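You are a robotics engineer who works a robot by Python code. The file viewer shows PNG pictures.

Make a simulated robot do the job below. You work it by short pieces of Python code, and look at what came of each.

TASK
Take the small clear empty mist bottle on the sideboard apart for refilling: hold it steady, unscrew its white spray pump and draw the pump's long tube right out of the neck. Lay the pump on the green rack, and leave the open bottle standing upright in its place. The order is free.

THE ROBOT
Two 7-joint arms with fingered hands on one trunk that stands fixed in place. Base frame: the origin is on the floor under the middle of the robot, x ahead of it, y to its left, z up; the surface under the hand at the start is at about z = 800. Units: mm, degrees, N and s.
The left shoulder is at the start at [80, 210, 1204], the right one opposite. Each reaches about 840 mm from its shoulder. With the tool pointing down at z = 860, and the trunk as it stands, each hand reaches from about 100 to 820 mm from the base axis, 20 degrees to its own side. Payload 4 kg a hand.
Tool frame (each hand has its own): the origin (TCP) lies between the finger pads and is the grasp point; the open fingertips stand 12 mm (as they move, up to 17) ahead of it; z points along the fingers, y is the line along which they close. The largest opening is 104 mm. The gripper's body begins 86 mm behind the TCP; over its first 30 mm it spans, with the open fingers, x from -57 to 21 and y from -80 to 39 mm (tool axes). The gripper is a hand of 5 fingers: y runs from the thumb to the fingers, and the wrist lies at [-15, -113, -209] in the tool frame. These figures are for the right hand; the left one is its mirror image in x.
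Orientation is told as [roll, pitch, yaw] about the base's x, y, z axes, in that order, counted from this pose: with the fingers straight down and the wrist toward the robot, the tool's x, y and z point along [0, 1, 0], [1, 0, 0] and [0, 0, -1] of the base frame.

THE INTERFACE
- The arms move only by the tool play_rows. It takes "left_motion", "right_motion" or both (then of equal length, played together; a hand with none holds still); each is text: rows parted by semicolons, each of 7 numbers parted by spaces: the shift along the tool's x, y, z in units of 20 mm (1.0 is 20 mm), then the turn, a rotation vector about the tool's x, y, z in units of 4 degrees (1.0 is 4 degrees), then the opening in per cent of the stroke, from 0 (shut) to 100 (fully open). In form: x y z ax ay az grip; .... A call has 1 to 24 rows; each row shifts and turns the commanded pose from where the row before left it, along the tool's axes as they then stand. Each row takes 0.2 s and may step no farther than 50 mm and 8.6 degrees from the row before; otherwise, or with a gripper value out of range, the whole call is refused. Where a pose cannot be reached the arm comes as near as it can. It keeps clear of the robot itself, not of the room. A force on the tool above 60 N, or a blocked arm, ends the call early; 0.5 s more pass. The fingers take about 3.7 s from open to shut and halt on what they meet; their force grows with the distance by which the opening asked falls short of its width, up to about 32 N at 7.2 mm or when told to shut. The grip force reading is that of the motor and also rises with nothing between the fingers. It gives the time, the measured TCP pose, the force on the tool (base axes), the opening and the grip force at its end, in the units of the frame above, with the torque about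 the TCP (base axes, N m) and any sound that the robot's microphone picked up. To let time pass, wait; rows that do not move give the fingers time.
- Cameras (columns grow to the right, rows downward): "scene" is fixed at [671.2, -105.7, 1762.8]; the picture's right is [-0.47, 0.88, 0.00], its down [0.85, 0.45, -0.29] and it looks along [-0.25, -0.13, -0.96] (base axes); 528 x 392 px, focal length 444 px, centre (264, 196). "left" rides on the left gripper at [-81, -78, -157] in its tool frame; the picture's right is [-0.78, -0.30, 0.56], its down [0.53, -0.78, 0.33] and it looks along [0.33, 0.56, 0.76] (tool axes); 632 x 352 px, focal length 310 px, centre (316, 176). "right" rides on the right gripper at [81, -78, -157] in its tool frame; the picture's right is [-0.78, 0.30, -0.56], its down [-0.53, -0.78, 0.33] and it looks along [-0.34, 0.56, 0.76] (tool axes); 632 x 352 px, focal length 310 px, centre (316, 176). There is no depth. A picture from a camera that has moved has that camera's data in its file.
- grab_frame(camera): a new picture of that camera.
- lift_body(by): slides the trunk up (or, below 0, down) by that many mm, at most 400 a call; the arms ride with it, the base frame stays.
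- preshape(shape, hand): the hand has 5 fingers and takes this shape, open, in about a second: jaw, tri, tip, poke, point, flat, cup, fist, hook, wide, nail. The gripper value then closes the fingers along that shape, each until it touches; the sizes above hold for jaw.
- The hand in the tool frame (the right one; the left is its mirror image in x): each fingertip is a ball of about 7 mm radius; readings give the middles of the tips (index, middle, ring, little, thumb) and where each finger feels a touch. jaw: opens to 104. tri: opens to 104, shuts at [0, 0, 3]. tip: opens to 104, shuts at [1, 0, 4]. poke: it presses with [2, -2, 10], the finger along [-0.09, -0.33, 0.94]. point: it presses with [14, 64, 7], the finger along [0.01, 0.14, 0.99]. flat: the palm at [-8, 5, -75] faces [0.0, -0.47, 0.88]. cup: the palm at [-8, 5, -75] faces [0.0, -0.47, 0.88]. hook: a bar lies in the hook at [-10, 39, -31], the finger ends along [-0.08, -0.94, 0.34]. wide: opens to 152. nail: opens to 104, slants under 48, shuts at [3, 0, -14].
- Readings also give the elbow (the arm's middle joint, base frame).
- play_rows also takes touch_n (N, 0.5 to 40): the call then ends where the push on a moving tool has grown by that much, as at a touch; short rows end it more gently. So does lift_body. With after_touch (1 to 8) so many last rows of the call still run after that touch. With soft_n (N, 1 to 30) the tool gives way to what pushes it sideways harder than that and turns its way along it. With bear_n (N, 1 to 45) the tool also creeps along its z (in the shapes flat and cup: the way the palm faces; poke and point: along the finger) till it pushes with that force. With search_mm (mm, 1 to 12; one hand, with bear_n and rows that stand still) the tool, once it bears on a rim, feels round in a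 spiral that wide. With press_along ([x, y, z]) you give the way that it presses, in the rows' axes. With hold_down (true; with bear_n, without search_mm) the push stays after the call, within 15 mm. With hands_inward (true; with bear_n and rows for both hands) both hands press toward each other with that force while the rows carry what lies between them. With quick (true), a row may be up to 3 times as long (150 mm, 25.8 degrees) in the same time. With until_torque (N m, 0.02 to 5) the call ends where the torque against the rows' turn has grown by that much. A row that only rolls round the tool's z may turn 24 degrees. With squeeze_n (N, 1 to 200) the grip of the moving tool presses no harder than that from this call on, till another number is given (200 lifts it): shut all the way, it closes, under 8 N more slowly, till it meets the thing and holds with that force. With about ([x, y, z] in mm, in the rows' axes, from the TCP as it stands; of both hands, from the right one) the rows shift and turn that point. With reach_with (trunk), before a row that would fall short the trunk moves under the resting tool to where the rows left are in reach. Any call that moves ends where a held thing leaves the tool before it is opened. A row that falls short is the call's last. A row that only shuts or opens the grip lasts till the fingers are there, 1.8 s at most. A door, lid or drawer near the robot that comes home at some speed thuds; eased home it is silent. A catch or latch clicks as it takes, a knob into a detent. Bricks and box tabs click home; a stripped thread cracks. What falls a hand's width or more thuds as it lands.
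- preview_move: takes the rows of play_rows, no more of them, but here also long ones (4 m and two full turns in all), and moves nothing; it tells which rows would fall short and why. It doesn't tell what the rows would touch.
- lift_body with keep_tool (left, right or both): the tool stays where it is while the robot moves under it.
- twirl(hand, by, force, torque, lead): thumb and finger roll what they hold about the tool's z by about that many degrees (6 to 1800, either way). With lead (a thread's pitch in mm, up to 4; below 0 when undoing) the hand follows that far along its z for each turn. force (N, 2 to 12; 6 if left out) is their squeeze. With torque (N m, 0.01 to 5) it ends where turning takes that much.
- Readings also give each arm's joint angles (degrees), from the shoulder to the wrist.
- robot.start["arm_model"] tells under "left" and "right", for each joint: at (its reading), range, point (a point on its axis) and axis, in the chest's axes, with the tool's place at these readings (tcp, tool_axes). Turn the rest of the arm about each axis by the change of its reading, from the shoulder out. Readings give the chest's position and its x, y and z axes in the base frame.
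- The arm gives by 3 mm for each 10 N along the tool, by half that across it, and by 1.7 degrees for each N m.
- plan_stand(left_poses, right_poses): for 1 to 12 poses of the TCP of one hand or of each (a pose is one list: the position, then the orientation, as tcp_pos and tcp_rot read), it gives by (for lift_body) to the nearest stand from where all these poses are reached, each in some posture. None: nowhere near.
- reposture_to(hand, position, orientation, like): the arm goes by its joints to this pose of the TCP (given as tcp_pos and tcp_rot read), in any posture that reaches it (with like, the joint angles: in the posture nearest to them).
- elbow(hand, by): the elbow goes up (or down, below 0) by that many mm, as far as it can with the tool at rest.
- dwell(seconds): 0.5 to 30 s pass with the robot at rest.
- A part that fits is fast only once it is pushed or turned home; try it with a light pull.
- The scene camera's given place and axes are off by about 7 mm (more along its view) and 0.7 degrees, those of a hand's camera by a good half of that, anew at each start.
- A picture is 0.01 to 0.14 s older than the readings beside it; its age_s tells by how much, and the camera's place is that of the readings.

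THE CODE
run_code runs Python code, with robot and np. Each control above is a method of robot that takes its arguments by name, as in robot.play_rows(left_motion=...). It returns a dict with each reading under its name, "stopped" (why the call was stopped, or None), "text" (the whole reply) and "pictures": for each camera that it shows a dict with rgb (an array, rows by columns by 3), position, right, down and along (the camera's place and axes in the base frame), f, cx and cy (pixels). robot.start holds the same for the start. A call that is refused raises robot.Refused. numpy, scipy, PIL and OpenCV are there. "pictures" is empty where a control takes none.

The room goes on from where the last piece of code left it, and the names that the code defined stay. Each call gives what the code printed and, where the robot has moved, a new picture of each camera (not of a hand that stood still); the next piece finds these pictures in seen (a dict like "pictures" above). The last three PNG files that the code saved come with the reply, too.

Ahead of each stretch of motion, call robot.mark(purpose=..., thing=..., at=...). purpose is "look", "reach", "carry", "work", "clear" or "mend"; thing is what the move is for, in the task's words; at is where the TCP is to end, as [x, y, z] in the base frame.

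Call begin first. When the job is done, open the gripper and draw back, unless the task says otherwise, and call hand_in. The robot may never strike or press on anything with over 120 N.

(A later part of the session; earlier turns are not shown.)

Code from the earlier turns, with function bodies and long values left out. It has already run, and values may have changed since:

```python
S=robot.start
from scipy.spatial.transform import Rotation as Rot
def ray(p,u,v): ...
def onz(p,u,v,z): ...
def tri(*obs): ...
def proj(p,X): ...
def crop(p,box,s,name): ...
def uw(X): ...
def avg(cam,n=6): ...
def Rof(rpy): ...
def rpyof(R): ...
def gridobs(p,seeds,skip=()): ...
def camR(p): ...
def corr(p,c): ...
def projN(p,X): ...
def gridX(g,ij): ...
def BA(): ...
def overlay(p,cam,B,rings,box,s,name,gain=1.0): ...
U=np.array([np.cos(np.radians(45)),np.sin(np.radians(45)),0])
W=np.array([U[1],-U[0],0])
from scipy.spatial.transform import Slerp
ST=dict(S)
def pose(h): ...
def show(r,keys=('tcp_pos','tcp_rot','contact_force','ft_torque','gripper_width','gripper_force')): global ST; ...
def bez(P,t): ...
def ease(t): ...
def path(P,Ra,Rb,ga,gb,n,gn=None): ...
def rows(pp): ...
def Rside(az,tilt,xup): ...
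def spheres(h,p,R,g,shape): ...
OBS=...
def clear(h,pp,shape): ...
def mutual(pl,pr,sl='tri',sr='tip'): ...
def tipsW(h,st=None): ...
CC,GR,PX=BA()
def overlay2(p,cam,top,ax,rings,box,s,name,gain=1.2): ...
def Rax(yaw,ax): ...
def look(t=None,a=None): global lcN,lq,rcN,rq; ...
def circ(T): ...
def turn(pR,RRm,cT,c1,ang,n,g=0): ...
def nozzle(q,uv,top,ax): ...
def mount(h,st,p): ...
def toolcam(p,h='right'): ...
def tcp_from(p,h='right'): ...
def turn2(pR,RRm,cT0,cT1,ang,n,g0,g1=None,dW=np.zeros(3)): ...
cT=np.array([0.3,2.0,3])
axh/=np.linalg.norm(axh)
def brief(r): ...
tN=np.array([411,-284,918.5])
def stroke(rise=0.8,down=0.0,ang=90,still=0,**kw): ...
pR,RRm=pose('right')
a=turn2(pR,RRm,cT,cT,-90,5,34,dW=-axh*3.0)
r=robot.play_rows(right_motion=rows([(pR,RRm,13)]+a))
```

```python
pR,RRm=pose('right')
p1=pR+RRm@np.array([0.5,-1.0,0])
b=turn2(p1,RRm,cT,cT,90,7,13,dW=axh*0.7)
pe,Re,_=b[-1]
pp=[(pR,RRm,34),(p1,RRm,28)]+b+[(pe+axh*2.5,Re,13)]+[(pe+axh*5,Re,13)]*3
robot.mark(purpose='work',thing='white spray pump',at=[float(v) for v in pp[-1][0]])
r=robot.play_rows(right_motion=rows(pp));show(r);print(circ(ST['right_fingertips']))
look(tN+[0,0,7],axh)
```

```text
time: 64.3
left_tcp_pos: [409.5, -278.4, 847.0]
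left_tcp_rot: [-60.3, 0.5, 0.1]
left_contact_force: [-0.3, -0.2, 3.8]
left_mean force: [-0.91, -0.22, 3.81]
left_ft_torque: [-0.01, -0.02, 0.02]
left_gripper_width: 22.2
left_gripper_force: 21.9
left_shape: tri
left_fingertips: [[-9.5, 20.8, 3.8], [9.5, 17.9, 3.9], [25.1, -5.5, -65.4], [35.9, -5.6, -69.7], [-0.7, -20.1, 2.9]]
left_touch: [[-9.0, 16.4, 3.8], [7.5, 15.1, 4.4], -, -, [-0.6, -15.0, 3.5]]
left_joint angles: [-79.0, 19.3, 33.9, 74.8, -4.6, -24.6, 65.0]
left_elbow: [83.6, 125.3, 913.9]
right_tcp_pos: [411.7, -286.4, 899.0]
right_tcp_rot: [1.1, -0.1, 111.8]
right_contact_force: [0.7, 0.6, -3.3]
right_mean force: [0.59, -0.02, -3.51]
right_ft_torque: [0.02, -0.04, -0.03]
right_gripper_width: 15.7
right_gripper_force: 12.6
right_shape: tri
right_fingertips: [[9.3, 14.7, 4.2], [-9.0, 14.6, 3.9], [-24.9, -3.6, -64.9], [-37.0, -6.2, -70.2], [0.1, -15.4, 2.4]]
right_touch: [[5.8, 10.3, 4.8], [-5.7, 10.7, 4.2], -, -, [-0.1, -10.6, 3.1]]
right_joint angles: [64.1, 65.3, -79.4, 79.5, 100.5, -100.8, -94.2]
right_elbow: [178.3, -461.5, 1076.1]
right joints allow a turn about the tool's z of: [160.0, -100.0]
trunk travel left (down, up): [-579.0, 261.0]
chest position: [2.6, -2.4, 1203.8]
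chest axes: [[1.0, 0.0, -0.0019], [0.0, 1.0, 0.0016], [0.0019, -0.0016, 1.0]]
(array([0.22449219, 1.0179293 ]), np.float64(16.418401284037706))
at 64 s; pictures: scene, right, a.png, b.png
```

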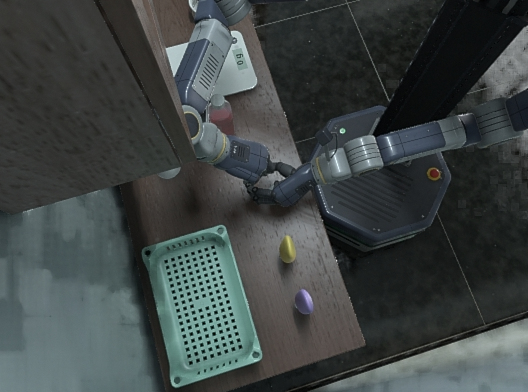

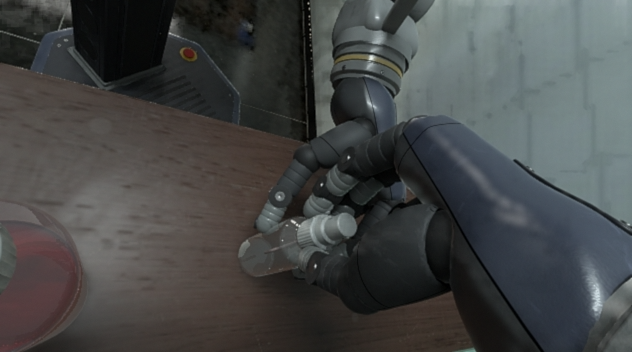

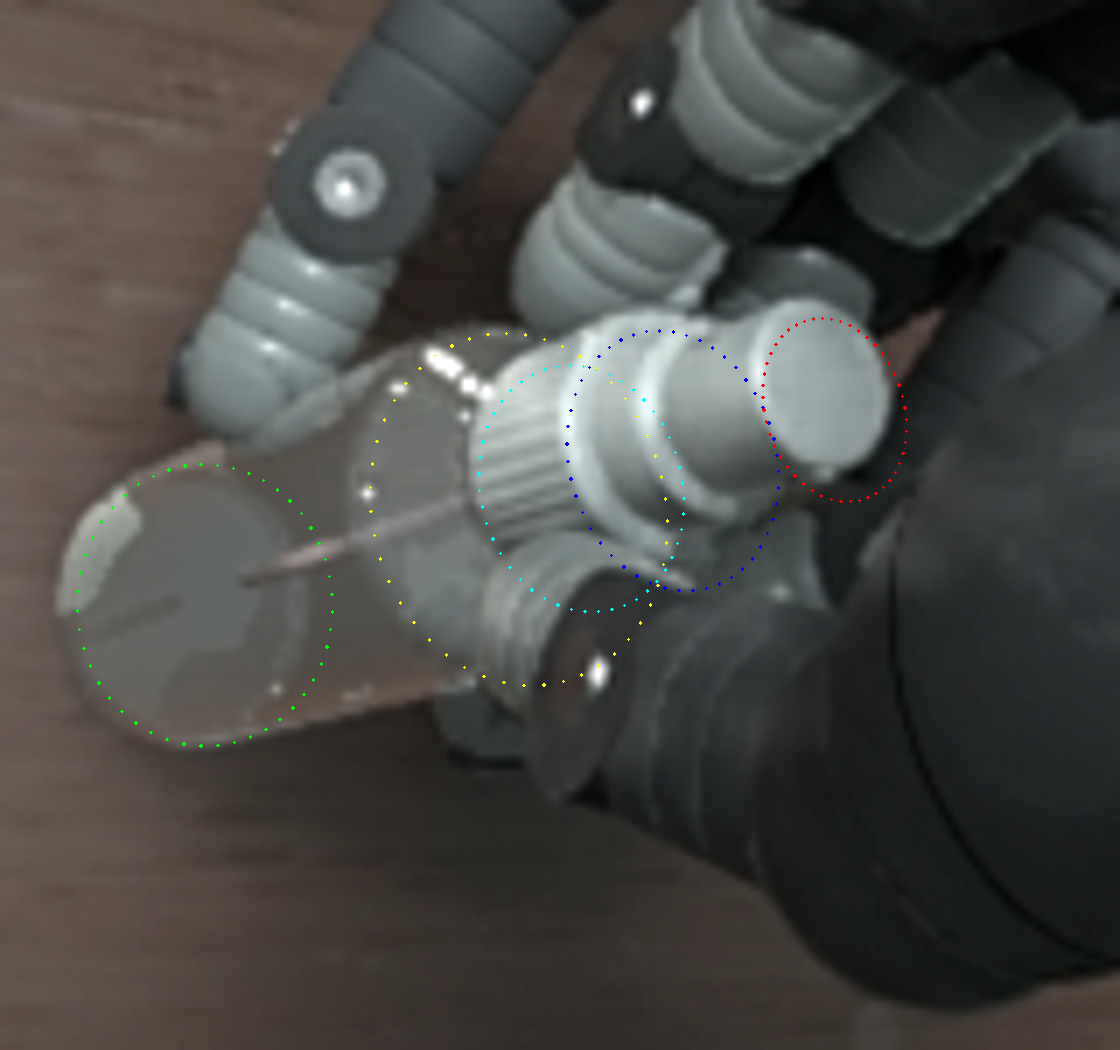

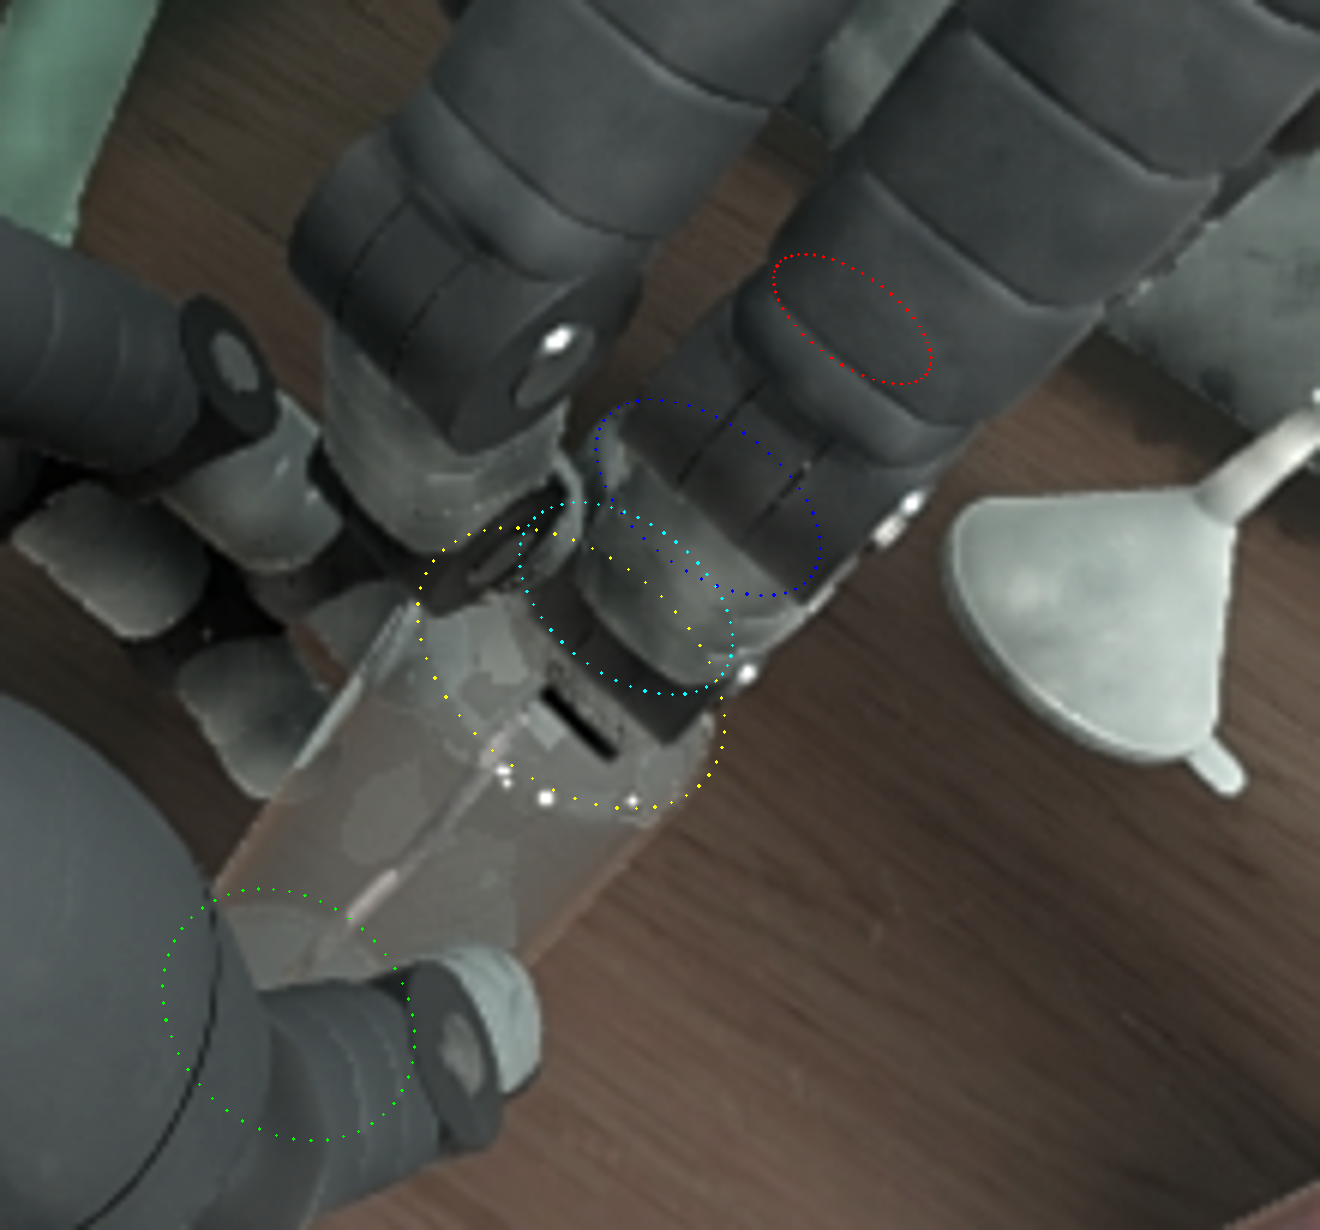

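```python
def stroke2(pulled,pull):
    pR,RRm=pose('right');pp=[(pR,RRm,13)]
    if pulled: pR=pR-axh*pulled;pp.append((pR,RRm,13))
    a=turn2(pR,RRm,cT,cT,-90,5,30)
    b=turn2(a[-1][0],a[-1][1],cT,cT,90,7,13,dW=axh*0.7)
    pp+=a+[(a[-1][0],a[-1][1],26)]+b
    pe,Re,_=b[-1]
    if pull: pp+=[(pe+axh*pull/2,Re,13)]+[(pe+axh*pull,Re,13)]*3
    r=robot.play_rows(right_motion=rows(pp));brief(r);c=circ(ST['right_fingertips']);print('   ',c,[ST['left_fingertips'][i] for i in(0,1,4)]);return r,c[0]
robot.mark(purpose='work',thing='white spray pump',at=[412,-286,902])
r,c=stroke2(5,0)
if r['stopped'] is None and r['right_gripper_force']>8 and abs(c[0])<4: r,c=stroke2(0,5)
look(tN+[0,0,9],axh)
```

```text
t 69.8 stop None | R [411.4, -285.2, 897.1] [1.2, -0.5, 111.8] F [-0.5, -0.4, -0.5] T [0.0, 0.03, 0.02] w 16.6 15.6 | L F [0.4, 0.5, 1.3] T [0.03, 0.03, 0.01] w 22.5
    [64.0, 65.8, -80.3, 79.0, 101.5, -100.3, -94.6] [179.7, -462.6, 1076.3] []
    (array([-0.42595439,  1.27573128]), np.float64(16.07731917029207)) [[-9.1, 21.0, 3.7], [9.5, 17.9, 3.9], [-0.5, -19.5, 2.3]]
t 75.1 stop None | R [411.9, -285.8, 904.2] [1.2, -0.1, 111.7] F [0.25, -0.17, -0.22] T [-0.01, 0.0, 0.0] w 17.2 18.6 | L F [-0.29, 0.27, 2.37] T [-0.02, 0.01, 0.01] w 23.0
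    [64.0, 66.9, -80.9, 79.3, 102.5, -99.6, -94.2] [179.8, -465.9, 1083.9] []
    (array([0.06867668, 1.69212815]), np.float64(15.992275610381641)) [[-7.0, 19.9, 4.2], [9.5, 17.9, 3.9], [0.7, -20.8, 2.8]]
at 75 s; pictures: scene, right, a.png, b.png
```

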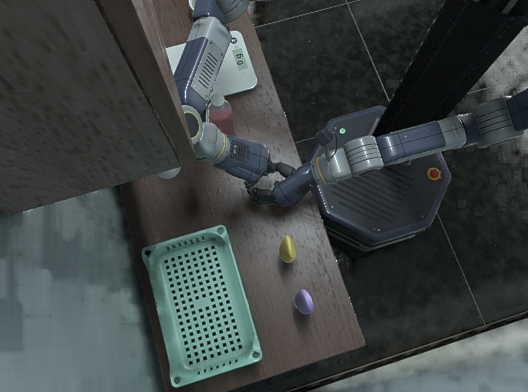

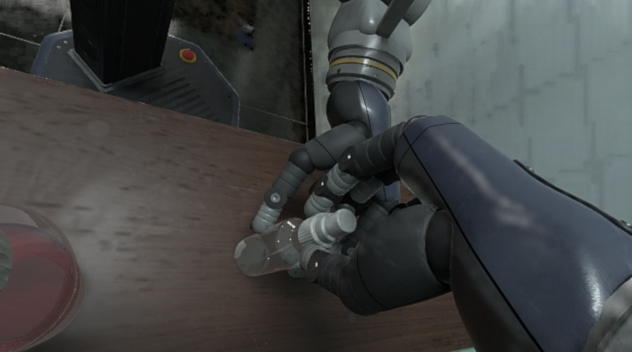

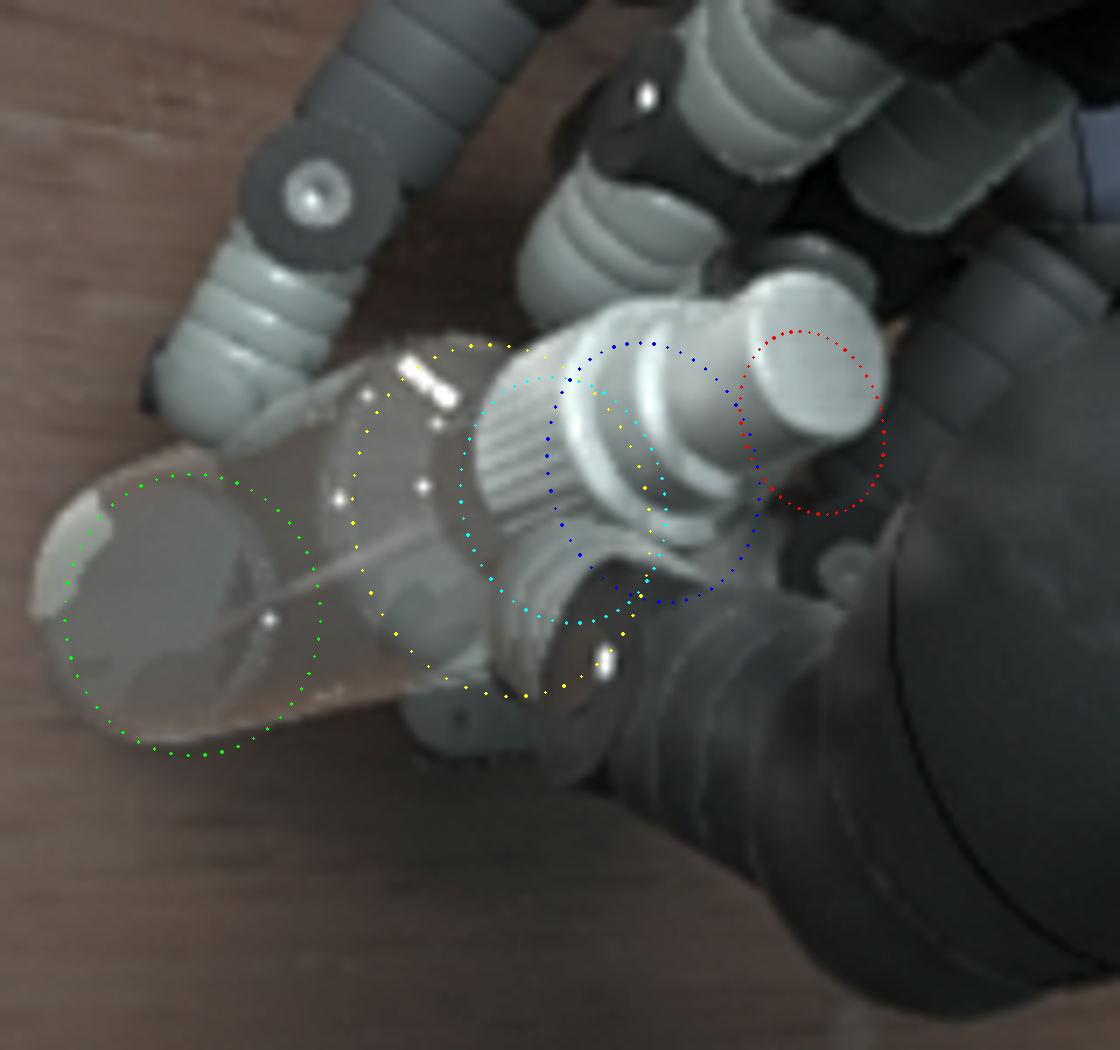

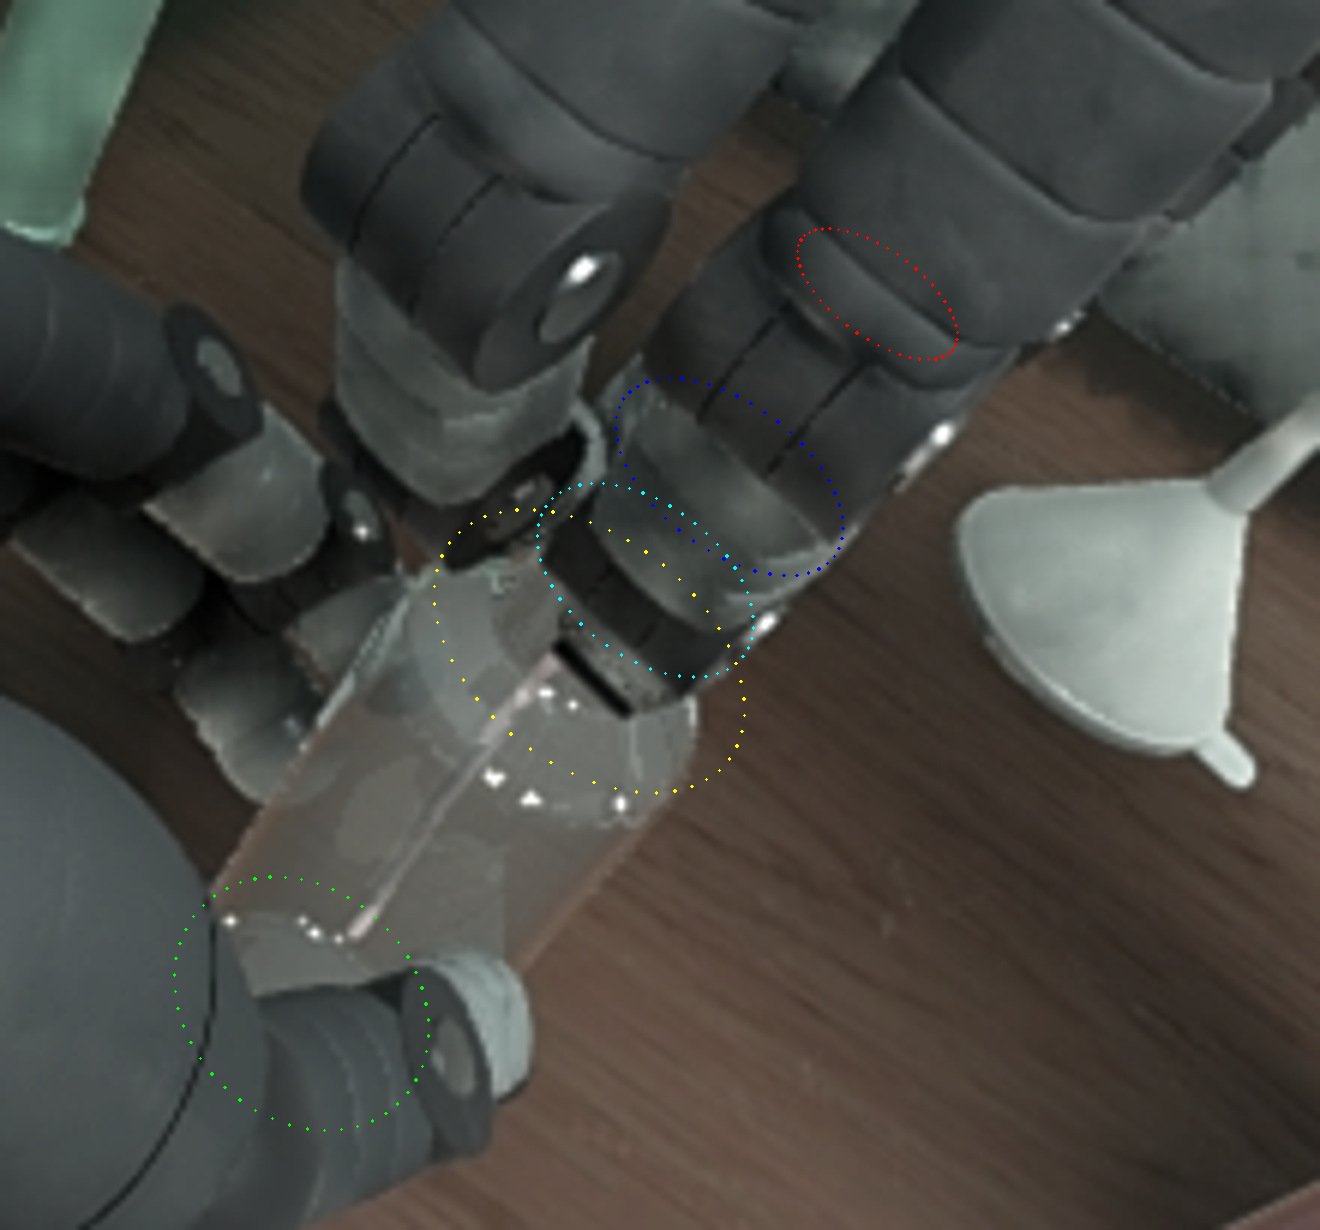

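```python
pR,RRm=pose('right');cT=np.array([0.1,1.7,3]);c0=pR+RRm@cT
Rend=Rof([0,0,15]);sl=Slerp([0,1],Rot.from_matrix([RRm,Rend]))
zs=[0,3,7,12,17,22,27,32,37,42,48,54,60,66,72,79,85,90,93]
an=np.cumsum([0,0,0,4,7,8.3,8.3,8.3,8.3,8.3,8.3,8.3,8.3,8.3,6.3,3.5,1.5,0,0]);an/=an[-1]
pp=[]
for z,a in zip(zs,an):
    R=sl(a).as_matrix();pp.append((c0+[0,0,z]-R@cT,R,13))
print([uw(p+R@[-15,-113,-209]).round().tolist() for p,R,_ in pp[::3]])
pv=robot.preview_move(right_motion=rows(pp))['text'];print(pv);assert 'every row' in pv
robot.mark(purpose='work',thing="spray pump's long tube",at=[float(v) for v in pp[-1][0]])
r=robot.play_rows(right_motion=rows(pp));show(r)
rcN,lcN=avg('right'),avg('left');rq,lq=corr(rcN,CC['right']),corr(lcN,CC['left'])
crop(rcN,(170,170,390,320),6,'a.png');crop(lcN,(270,0,560,295),5,'b.png')
```

```text
[[62.0, 605.0, 1113.0], [54.0, 603.0, 1125.0], [13.0, 578.0, 1140.0], [-16.0, 537.0, 1156.0], [-25.0, 487.0, 1173.0], [-18.0, 450.0, 1192.0], [-17.0, 447.0, 1206.0]]
every row is in reach
right fingertips at the last pose, as now bent (base frame): [[423.0, -273.0, 992.0], [426.0, -290.0, 993.0], [412.0, -310.0, 1062.0], [413.0, -322.0, 1067.0], [396.0, -288.0, 994.0]]
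time: 79.2
left_tcp_pos: [409.7, -278.6, 844.6]
left_tcp_rot: [-60.0, 0.7, 0.2]
left_contact_force: [-0.9, 0.8, 0.7]
left_ft_torque: [0.0, -0.04, 0.0]
left_gripper_width: 22.5
left_gripper_force: 22.3
left_shape: tri
left_fingertips: [[-9.5, 20.7, 3.9], [8.0, 19.2, 3.5], [25.1, -5.5, -65.4], [35.9, -5.6, -69.7], [0.7, -20.8, 2.8]]
left_touch: [[-8.3, 16.8, 2.7], [7.3, 15.0, 5.1], -, -, [0.5, -14.6, 3.5]]
left_joint angles: [-78.8, 19.3, 33.8, 74.4, -4.4, -24.6, 64.7]
left_elbow: [83.6, 125.7, 915.6]
right_tcp_pos: [409.7, -285.4, 995.1]
right_tcp_rot: [0.1, 0.2, 15.1]
right_contact_force: [-0.1, 0.0, 0.1]
right_ft_torque: [0.02, -0.03, 0.0]
right_gripper_width: 17.2
right_gripper_force: 19.0
right_shape: tri
right_fingertips: [[7.6, 15.8, 4.6], [-8.8, 15.0, 3.2], [-24.6, -3.5, -66.0], [-36.7, -6.4, -71.3], [0.0, -14.3, 2.0]]
right_touch: [[6.1, 12.0, 2.5], [-6.3, 12.4, 2.0], -, -, [1.8, -9.1, 2.9]]
right_joint angles: [86.5, 67.6, -76.4, 123.0, 67.5, -77.3, 15.1]
right_elbow: [79.8, -486.3, 1086.7]
right joints allow a turn about the tool's z of: [130.0, -200.0]
trunk travel left (down, up): [-579.0, 261.0]
chest position: [2.7, -2.1, 1204.5]
chest axes: [[1.0, 0.0, -0.0015], [0.0, 1.0, 0.0016], [0.0015, -0.0016, 1.0]]
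at 79 s; pictures: scene, right, a.png, b.png
```

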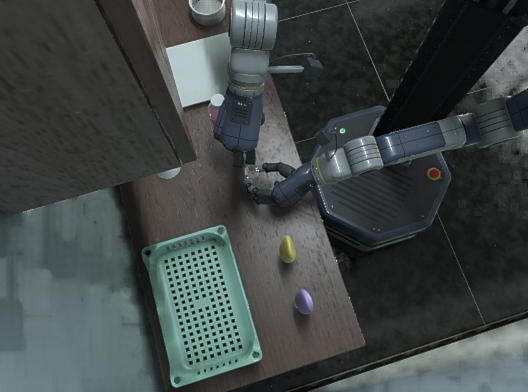

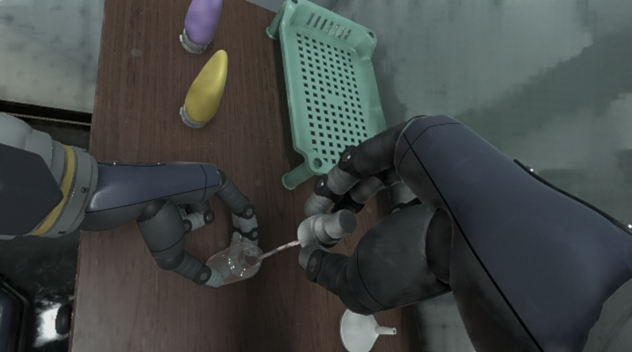

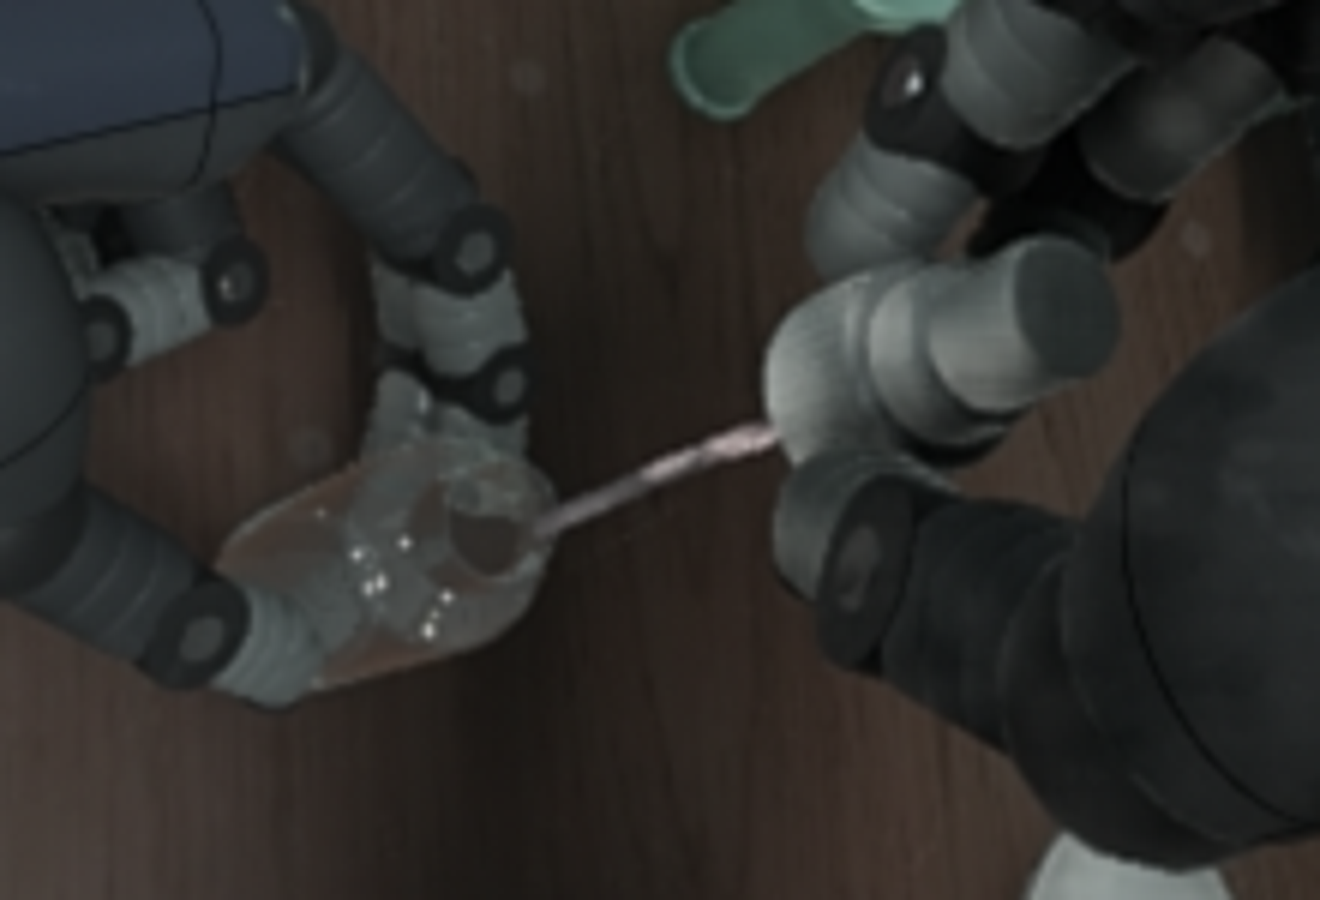

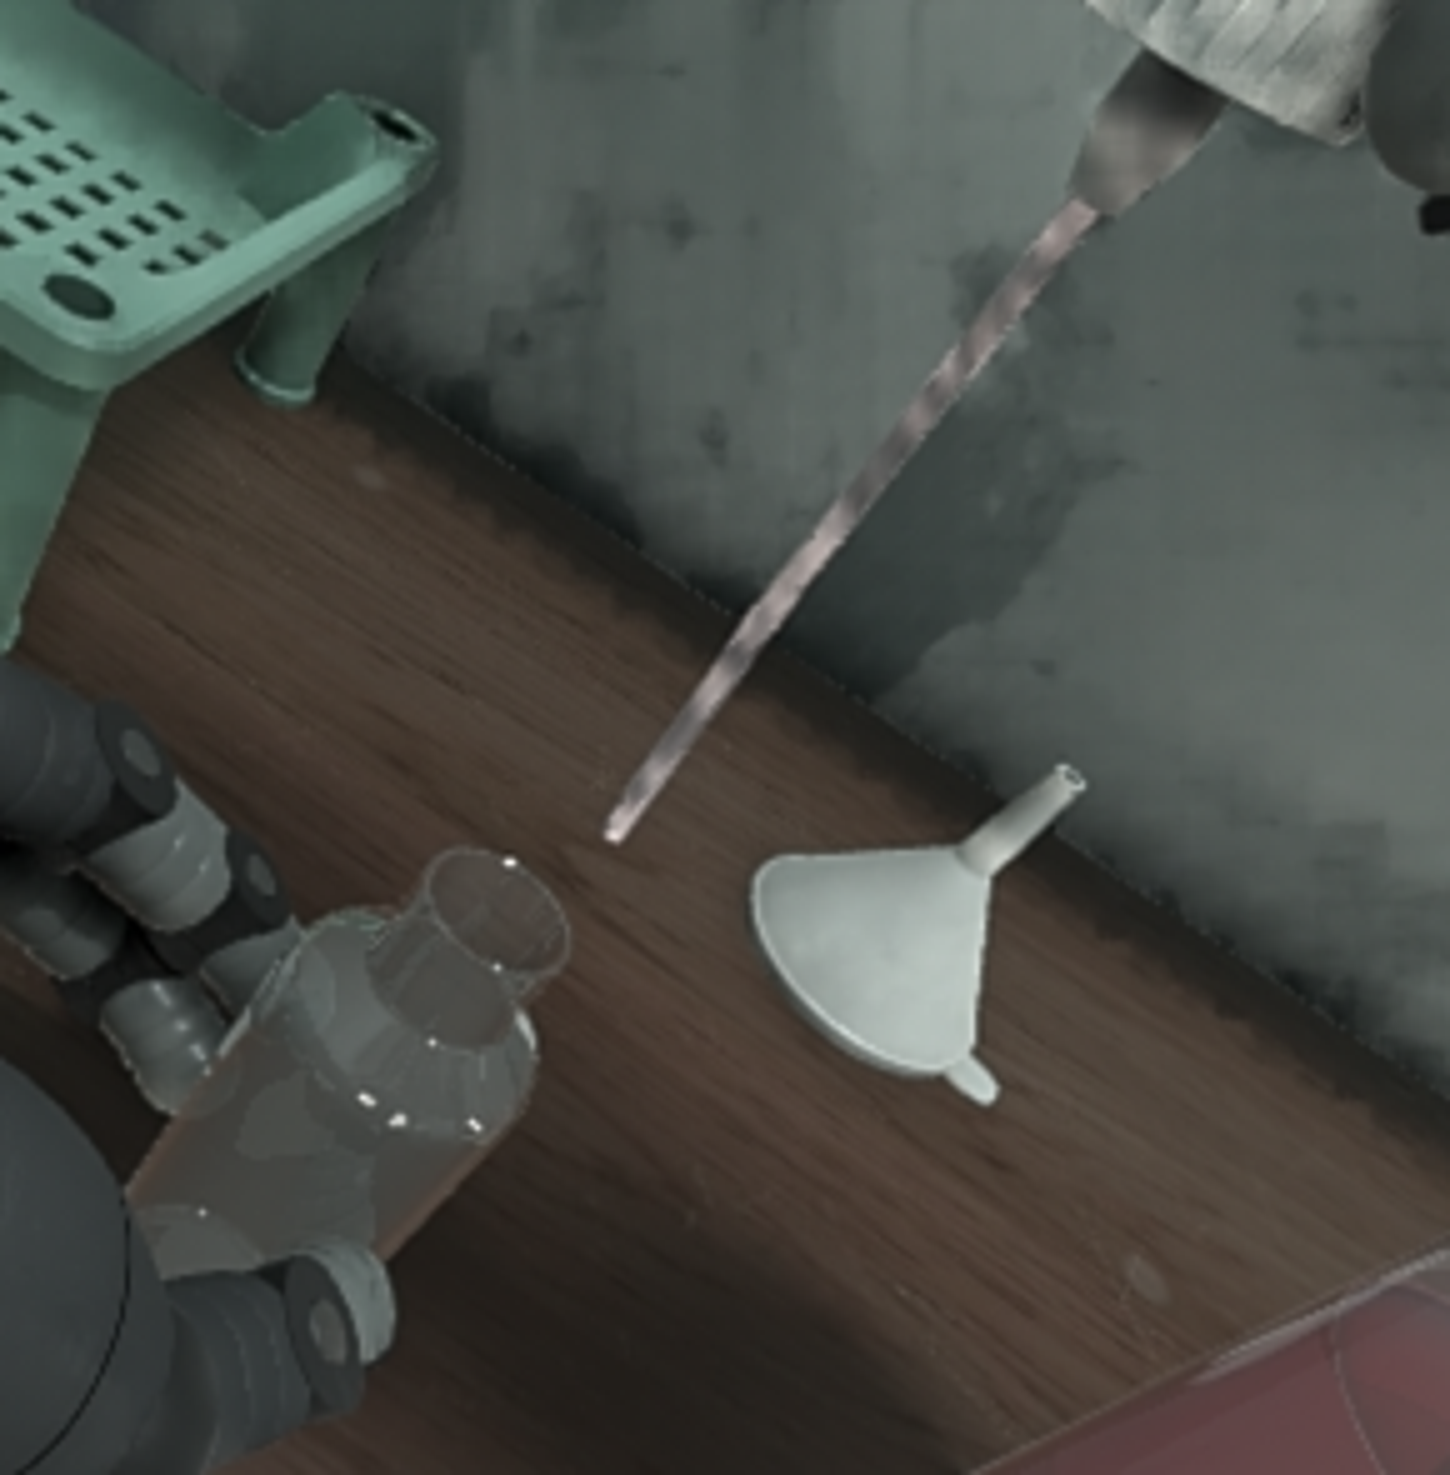

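```python
pR,RRm=pose('right');pL,RLm=pose('left')
tipW,e=tri((rq,170+535/6,170+530/6),(lq,270+612/5,838/5));tipT=RRm.T@(tipW-pR);print(tipW,e,tipT)
print('neck',tri((rq,170+496/6,170+520/6),(lq,270+499/5,913/5)),'base',onz(rq,170+300/6,170+600/6,801))
AM=S['arm_model']
def fk(h,q,chest=np.array([2,-2,1204.3])):
    m=AM[h];R=np.eye(3);t=np.zeros(3);P=[];A=[]
    for i in range(7):
        p=np.array(m['point'][i]);a=np.array(m['axis'][i]);a/=np.linalg.norm(a)
        P.append(R@p+t+chest);A.append(R@a)
        Q=Rot.from_rotvec(a*np.radians(q[i]-m['at'][i])).as_matrix();t=t+R@(p-Q@p);R=R@Q
    return np.array(P),np.array(A),R@m['tcp']+t+chest,R@np.array(m['tool_axes']).T
def ikpath(h,q,pp):
    q=np.array(q,float);out=[]
    for p,R,_ in pp:
        for it in range(20):
            P,A,x,Rx=fk(h,q);e=np.concatenate([(p-x)/200,Rot.from_matrix(R@Rx.T).as_rotvec()])
            J=np.concatenate([np.cross(A,x-P)/200,A],1).T
            q+=np.degrees(np.linalg.pinv(J)@e)*.5
        out.append(q.copy())
    return out
def armclear(h,qs):
    m={k:1e9 for k in OBS};m['cab']=1e9
    for q in qs:
        P=fk(h,q)[0];t=np.linspace(0,1,15)[:,None]
        c=np.vstack([P[3]+(P[5]-P[3])*t,P[1]+(P[3]-P[1])*t]);r=45
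        for k,(x,y,ra,tp) in OBS.items():
            m[k]=min(m[k],(np.hypot(np.clip(np.hypot(c[:,0]-x,c[:,1]-y)-ra,0,None),np.clip(c[:,2]-tp,0,None))-r).min())
        m['cab']=min(m['cab'],(np.linalg.norm(np.clip(np.stack([c@U-215,565-c@W,1230-c[:,2]],1),0,None),axis=1)-r).min())
    return {k:round(float(v)) for k,v in m.items()}
OBS={'yellow':(517,-142,26,955),'purple':(589,-72,26,942),'pink':(334,-402,22,962),'bottle':(410,-284,16,895),'funnel':(476,-482,22,860)}
print(fk('right',ST['right_joint angles'])[2],fk('right',ST['right_joint angles'])[0][3])
def UW(u,w,z): return u*U+w*W+np.array([0,0,z])
FLOOR=835.8
RP=Rside(45,36,True)
tipGoal=UW(405,675,FLOOR+1.3)
preP=tipGoal+[0,0,22]-RP@tipT
ppR=path([pR,pR+[90,-10,15],preP+[-70,-40,70],preP],RRm,RP,13,13,18)
qs=ikpath('right',ST['right_joint angles'],ppR)
print(preP,uw(preP),qs[-1].round(),fk('right',qs[-1])[0][[3,5]].round())
print(armclear('right',qs),clear('right',[(p,R,20) for p,R,_ in ppR],'tip'))
print([uw(p+R@tipT).round().tolist() for p,R,_ in ppR[::2]])
RF=Rside(45,42,True);fin=UW(328,675,FLOOR+16)-RF@cT
qf=ikpath('right',qs[-1],[(fin,RF,13)]);print(qf[0].round(),armclear('right',qf),clear('right',[(fin,RF,34)],'tip'))
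c,r_=spheres('right',fin,RF,34,'tip');print(np.c_[c@U,c@W,c[:,2]-r_,r_].round())
print(robot.preview_move(right_motion=rows(ppR+[(fin,RF,13)]))['text'])
```

```text
[ 406.5 -285.   911.6] [0.3, 0.3] [ 1.0740494  -2.69382303 83.51191373]
neck (array([ 410.1, -283.8,  894.9]), [0.3, 0.3]) base [ 409.48651601 -286.68611448  801.        ]
[ 407.47907368 -283.70622605  998.65575333] [  77.26561213 -486.31351642 1086.75349539]
[ 717.35979783 -241.04399784  907.31814706] [336.8 677.7 907.3] [ 40.  43. -56.  68.  22. -33.  81.] [[ 220. -350.  979.]
 [ 511. -287. 1018.]]
{'yellow': 90, 'purple': 171, 'pink': 13, 'bottle': 64, 'funnel': 173, 'cab': 29} {'yellow': 80, 'purple': 147, 'pink': 101, 'bottle': 89, 'funnel': 182, 'table': 75}
[[86.0, 489.0, 912.0], [102.0, 500.0, 914.0], [129.0, 518.0, 916.0], [168.0, 544.0, 916.0], [216.0, 574.0, 913.0], [267.0, 605.0, 905.0], [316.0, 632.0, 894.0], [357.0, 654.0, 881.0], [388.0, 668.0, 868.0], [405.0, 675.0, 859.0]]
[ 40.  41. -58.  63.  18. -33.  80.] {'yellow': 73, 'purple': 158, 'pink': 16, 'bottle': 39, 'funnel': 160, 'cab': 202} {'yellow': 63, 'purple': 130, 'pink': 136, 'bottle': 66, 'funnel': 163, 'table': 27}
[[332. 697. 848.   8.]
 [327. 649. 844.   8.]
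 [312. 719. 869.  11.]
 [283. 705. 895.  13.]
 [300. 644. 865.  12.]
 [263. 633. 887.  24.]
 [245. 673. 870.  36.]
 [240. 695. 856.  14.]
 [219. 628. 890.  40.]
 [191. 593. 913.  42.]
 [160. 560. 927.  55.]
 [263. 595. 991.  28.]
 [233. 593. 982.  16.]
 [303. 685. 850.  10.]
 [290. 685. 838.  10.]
 [272. 685. 830.  10.]]
every row is in reach
right fingertips at the last pose, as now bent (base frame): [[724.0, -251.0, 859.0], [715.0, -259.0, 847.0], [657.0, -289.0, 881.0], [648.0, -296.0, 876.0], [698.0, -235.0, 854.0]]
at 79 s; pictures: scene
```

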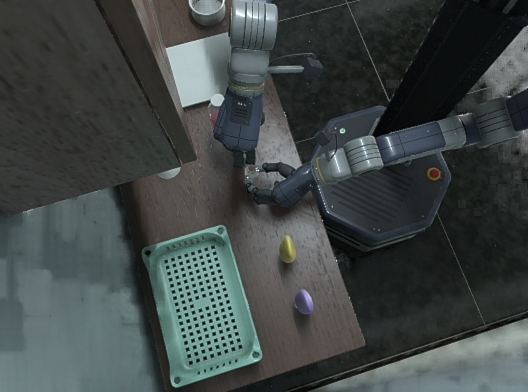

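```python
RP=Rside(45,38,True)
tipGoal=UW(417,667,FLOOR+1.3)
preP=tipGoal+[0,0,15]-RP@tipT
ppR=path([pR,pR+[90,-10,15],preP+[-70,-40,70],preP],RRm,RP,13,13,18)
fin=UW(338,670,FLOOR+16)-RP@cT
for dz in (0,60,100,130):
    fk.__defaults__=(np.array([2,-2,1204.3+dz]),)
    qs=ikpath('right',ST['right_joint angles'],ppR+[(fin,RP,13)])
    P=fk('right',qs[-1])[0]
    # worst case over all elbow swivels
    sh,wr=P[1],P[5];n=(wr-sh)/np.linalg.norm(wr-sh);worst=1e9;wb=1e9
    for a in range(-90,91,10):
        el=sh+Rot.from_rotvec(n*np.radians(a)).apply(P[3]-sh);c=el+(wr-el)*np.linspace(0,1,20)[:,None]
        dd=lambda k:(np.hypot(np.clip(np.hypot(c[:,0]-OBS[k][0],c[:,1]-OBS[k][1])-OBS[k][2],0,None),np.clip(c[:,2]-OBS[k][3],0,None))-45).min()
        worst=min(worst,dd('pink'));wb=min(wb,dd('bottle'))
    print(dz,qs[-1].round(),armclear('right',qs),round(worst),round(wb))
endL=np.array([375,-150,960.])
ppL=path([pL,pL-55*RLm[:,2],[380,-195,915],endL],RLm,RLm,52,70,9)
print(clear('left',ppL,'tip'),mutual(ppL,[(pR,RRm,20)]*10,'tip','tip'))
```

```text
0 [ 39.  40. -58.  63.  17. -28.  83.] {'yellow': 67, 'purple': 153, 'pink': 18, 'bottle': 30, 'funnel': 159, 'cab': 31} 3 18
60 [ 34.  37. -53.  51.  16. -18.  80.] {'yellow': 67, 'purple': 153, 'pink': 42, 'bottle': 43, 'funnel': 167, 'cab': 31} 33 38
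100 [ 29.  37. -50.  42.  17. -10.  77.] {'yellow': 67, 'purple': 153, 'pink': 59, 'bottle': 51, 'funnel': 170, 'cab': 31} 54 48
130 [ 25.  38. -49.  32.  22.  -3.  75.] {'yellow': 67, 'purple': 153, 'pink': 74, 'bottle': 57, 'funnel': 170, 'cab': 31} 72 54
{'yellow': 48, 'purple': 138, 'pink': 99, 'bottle': 5, 'funnel': 171, 'table': 7} 86
at 79 s; pictures: none, as the robot has not moved
```

```python
robot.mark(purpose='clear',thing='open mist bottle',at=[float(v) for v in endL])
r=robot.play_rows(left_motion=rows([(pL,RLm,0)]+ppL));show(r)
rcN=avg('right');crop(rcN,(170,170,390,320),6,'a.png')
```

```text
time: 82.8
left_tcp_pos: [373.5, -150.5, 958.9]
left_tcp_rot: [-60.0, 0.7, 0.2]
left_contact_force: [0.5, 0.1, 0.1]
left_ft_torque: [0.01, -0.01, -0.03]
left_gripper_width: 69.9
left_gripper_force: 0.1
left_shape: tri
left_fingertips: [[-8.3, 41.8, 3.4], [8.7, 41.6, 3.0], [24.3, -6.9, -54.6], [37.1, -7.7, -62.5], [0.2, -41.8, 3.7]]
left_joint angles: [-76.4, 1.4, 33.4, 114.7, 6.9, -50.1, 63.8]
left_elbow: [66.3, 216.3, 903.0]
right_tcp_pos: [410.1, -285.1, 995.0]
right_tcp_rot: [0.1, 0.3, 15.2]
right_contact_force: [0.1, -0.3, 0.2]
right_ft_torque: [0.03, -0.01, 0.01]
right_gripper_width: 17.2
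right_gripper_force: 19.2
right_shape: tri
right_fingertips: [[9.0, 15.1, 2.9], [-8.8, 15.0, 3.2], [-24.6, -3.5, -66.0], [-36.7, -6.4, -71.3], [-0.6, -14.5, 2.5]]
right_touch: [[5.3, 12.2, 3.2], [-6.4, 11.9, 3.0], -, -, [0.3, -8.8, 1.7]]
right_joint angles: [86.4, 67.6, -76.4, 122.9, 67.5, -77.3, 15.0]
right_elbow: [79.8, -486.3, 1086.7]
left joints allow a turn about the tool's z of: [20.0, -220.0]
trunk travel left (down, up): [-579.0, 261.0]
chest position: [2.7, -1.7, 1204.5]
chest axes: [[1.0, 0.0, -0.0015], [0.0, 1.0, 0.0012], [0.0015, -0.0012, 1.0]]
at 83 s; pictures: scene, left, a.png
```

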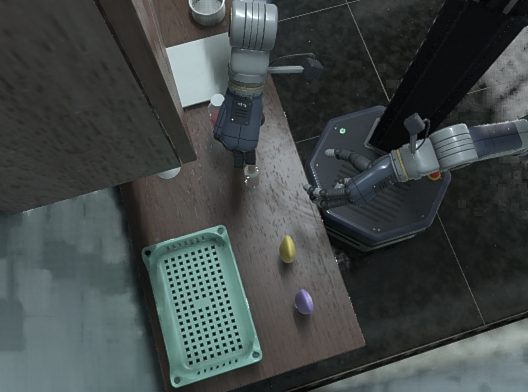

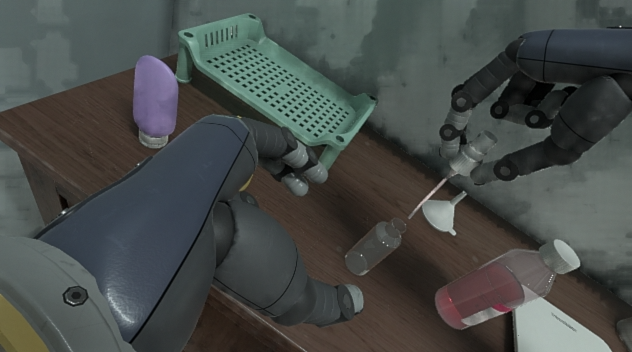

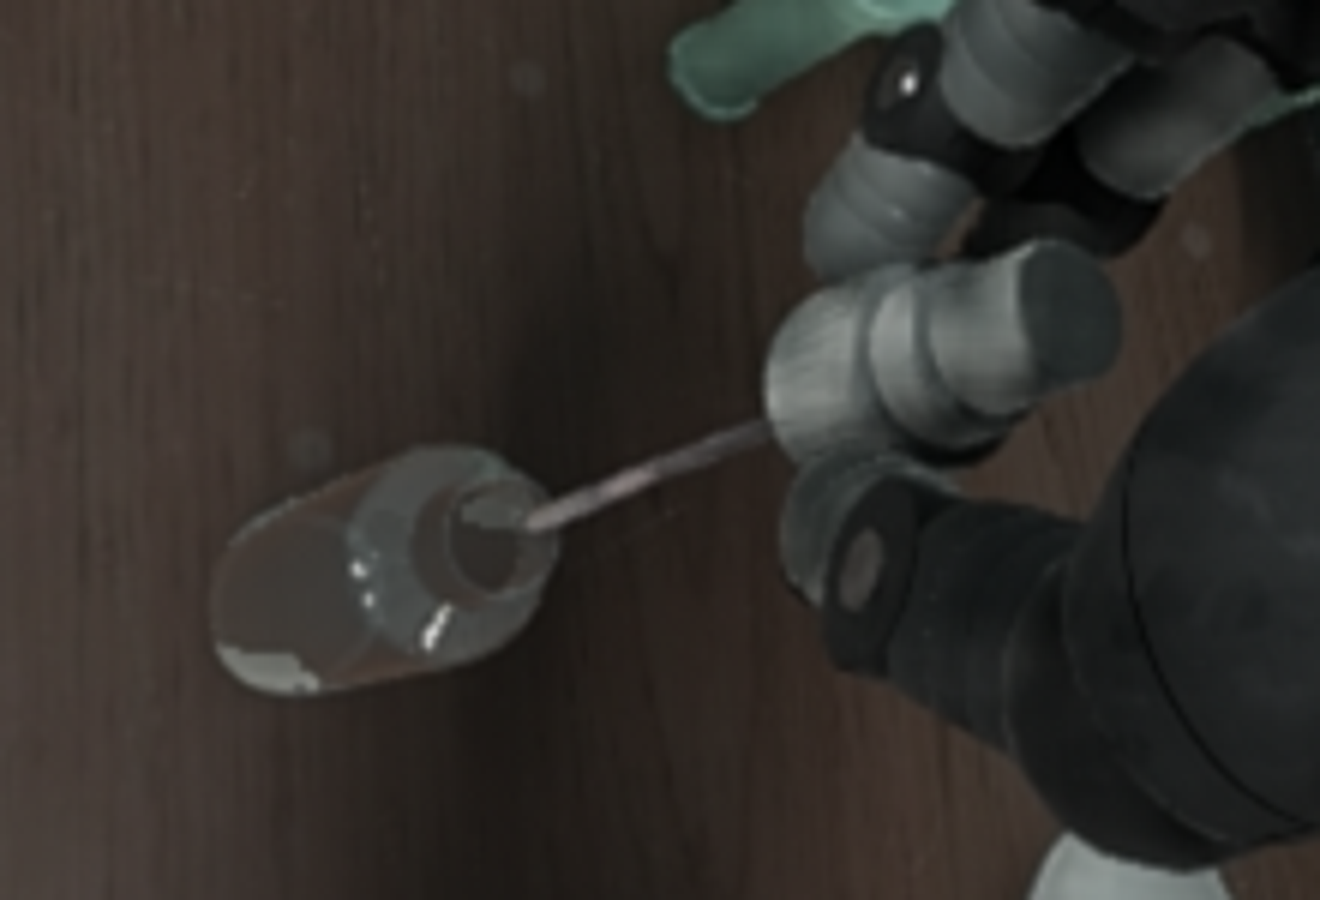

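```python
pR,RRm=pose('right');pL,RLm=pose('left')
def carry(pR,RRm): return path([pR,pR+[95,-20,15],preP+[-70,-45,70],preP],RRm,RP,13,13,18)
ppR=carry(pR,RRm)
m=mutual([(pL+[0,0,80],RLm,70)]*len(ppR),[(p,R,20) for p,R,_ in ppR],'tip','tip')
fk.__defaults__=(np.array([2,-2,1284.3]),)
ac=armclear('right',ikpath('right',ST['right_joint angles'],ppR));print(m,ac)
assert m>25 and min(ac.values())>20
robot.mark(purpose='carry',thing='white spray pump',at=[float(v) for v in fin])
r=robot.lift_body(by=80,keep_tool='right');brief(r);print(r['chest position'])
pR,RRm=pose('right');ppR=carry(pR,RRm)
pv=robot.preview_move(right_motion=rows(ppR+[(fin,RP,13)]))['text'];print(pv);assert 'every row' in pv
r=robot.play_rows(right_motion=rows(ppR));show(r)
rcN,lcN,scN=avg('right'),avg('left'),avg('scene');rq,lq,sq=corr(rcN,CC['right']),corr(lcN,CC['left']),corr(scN,CC['scene'])
crop(rcN,(150,130,420,352),5,'a.png');crop(lcN,(0,0,632,352),2,'b.png');crop(scN,(130,200,290,392),6,'c.png')
```

```text
91 {'yellow': 75, 'purple': 154, 'pink': 59, 'bottle': 86, 'funnel': 201, 'cab': 27}
t 84.8 stop None | R [409.8, -283.9, 995.5] [0.1, 0.3, 15.2] F [-0.8, -0.3, -0.3] T [-0.01, 0.01, 0.0] w 16.9 17.5 | L F [0.2, -0.3, -0.2] T [0.0, 0.03, 0.02] w 69.9
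    [92.9, 58.0, -92.5, 120.4, 54.5, -67.3, 9.9] [45.8, -461.5, 1125.8] []
[1.2, -2.0, 1284.5]
every row is in reach
right fingertips at the last pose, as now bent (base frame): [[727.0, -242.0, 860.0], [718.0, -250.0, 846.0], [659.0, -282.0, 876.0], [650.0, -288.0, 870.0], [701.0, -226.0, 854.0]]
time: 88.8
left_tcp_pos: [374.5, -151.1, 1041.0]
left_tcp_rot: [-60.0, 0.7, 0.2]
left_contact_force: [-1.0, -0.7, 0.4]
left_ft_torque: [0.01, 0.01, 0.0]
left_gripper_width: 69.9
left_gripper_force: 0.0
left_shape: tri
left_fingertips: [[-8.3, 41.8, 3.4], [8.7, 41.6, 3.0], [24.3, -6.9, -54.6], [37.1, -7.7, -62.5], [0.2, -41.8, 3.7]]
left_joint angles: [-76.7, 1.6, 33.6, 114.8, 6.7, -50.3, 63.9]
left_elbow: [65.6, 216.9, 981.4]
right_tcp_pos: [721.2, -227.2, 904.7]
right_tcp_rot: [52.2, 0.0, -45.1]
right_contact_force: [-0.1, 0.2, 0.2]
right_ft_torque: [-0.02, -0.01, 0.01]
right_gripper_width: 16.9
right_gripper_force: 18.2
right_shape: tri
right_fingertips: [[9.1, 15.4, 2.7], [-8.6, 15.4, 3.4], [-24.6, -3.5, -66.0], [-36.7, -6.4, -71.3], [0.2, -14.6, 2.3]]
right_touch: [[6.8, 11.2, 3.3], [-4.8, 12.5, 2.7], -, -, [1.6, -9.2, 2.1]]
right_joint angles: [32.3, 38.0, -49.8, 55.7, 15.1, -23.2, 79.9]
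right_elbow: [222.4, -319.1, 1039.6]
right joints allow a turn about the tool's z of: [90.0, -70.0]
trunk travel left (down, up): [-659.0, 181.0]
chest position: [2.3, -1.3, 1283.5]
chest axes: [[1.0, 0.0, -0.0022], [0.0, 1.0, 0.0007], [0.0022, -0.0007, 1.0]]
at 89 s; pictures: scene, right, left, a.png, b.png, c.png
```

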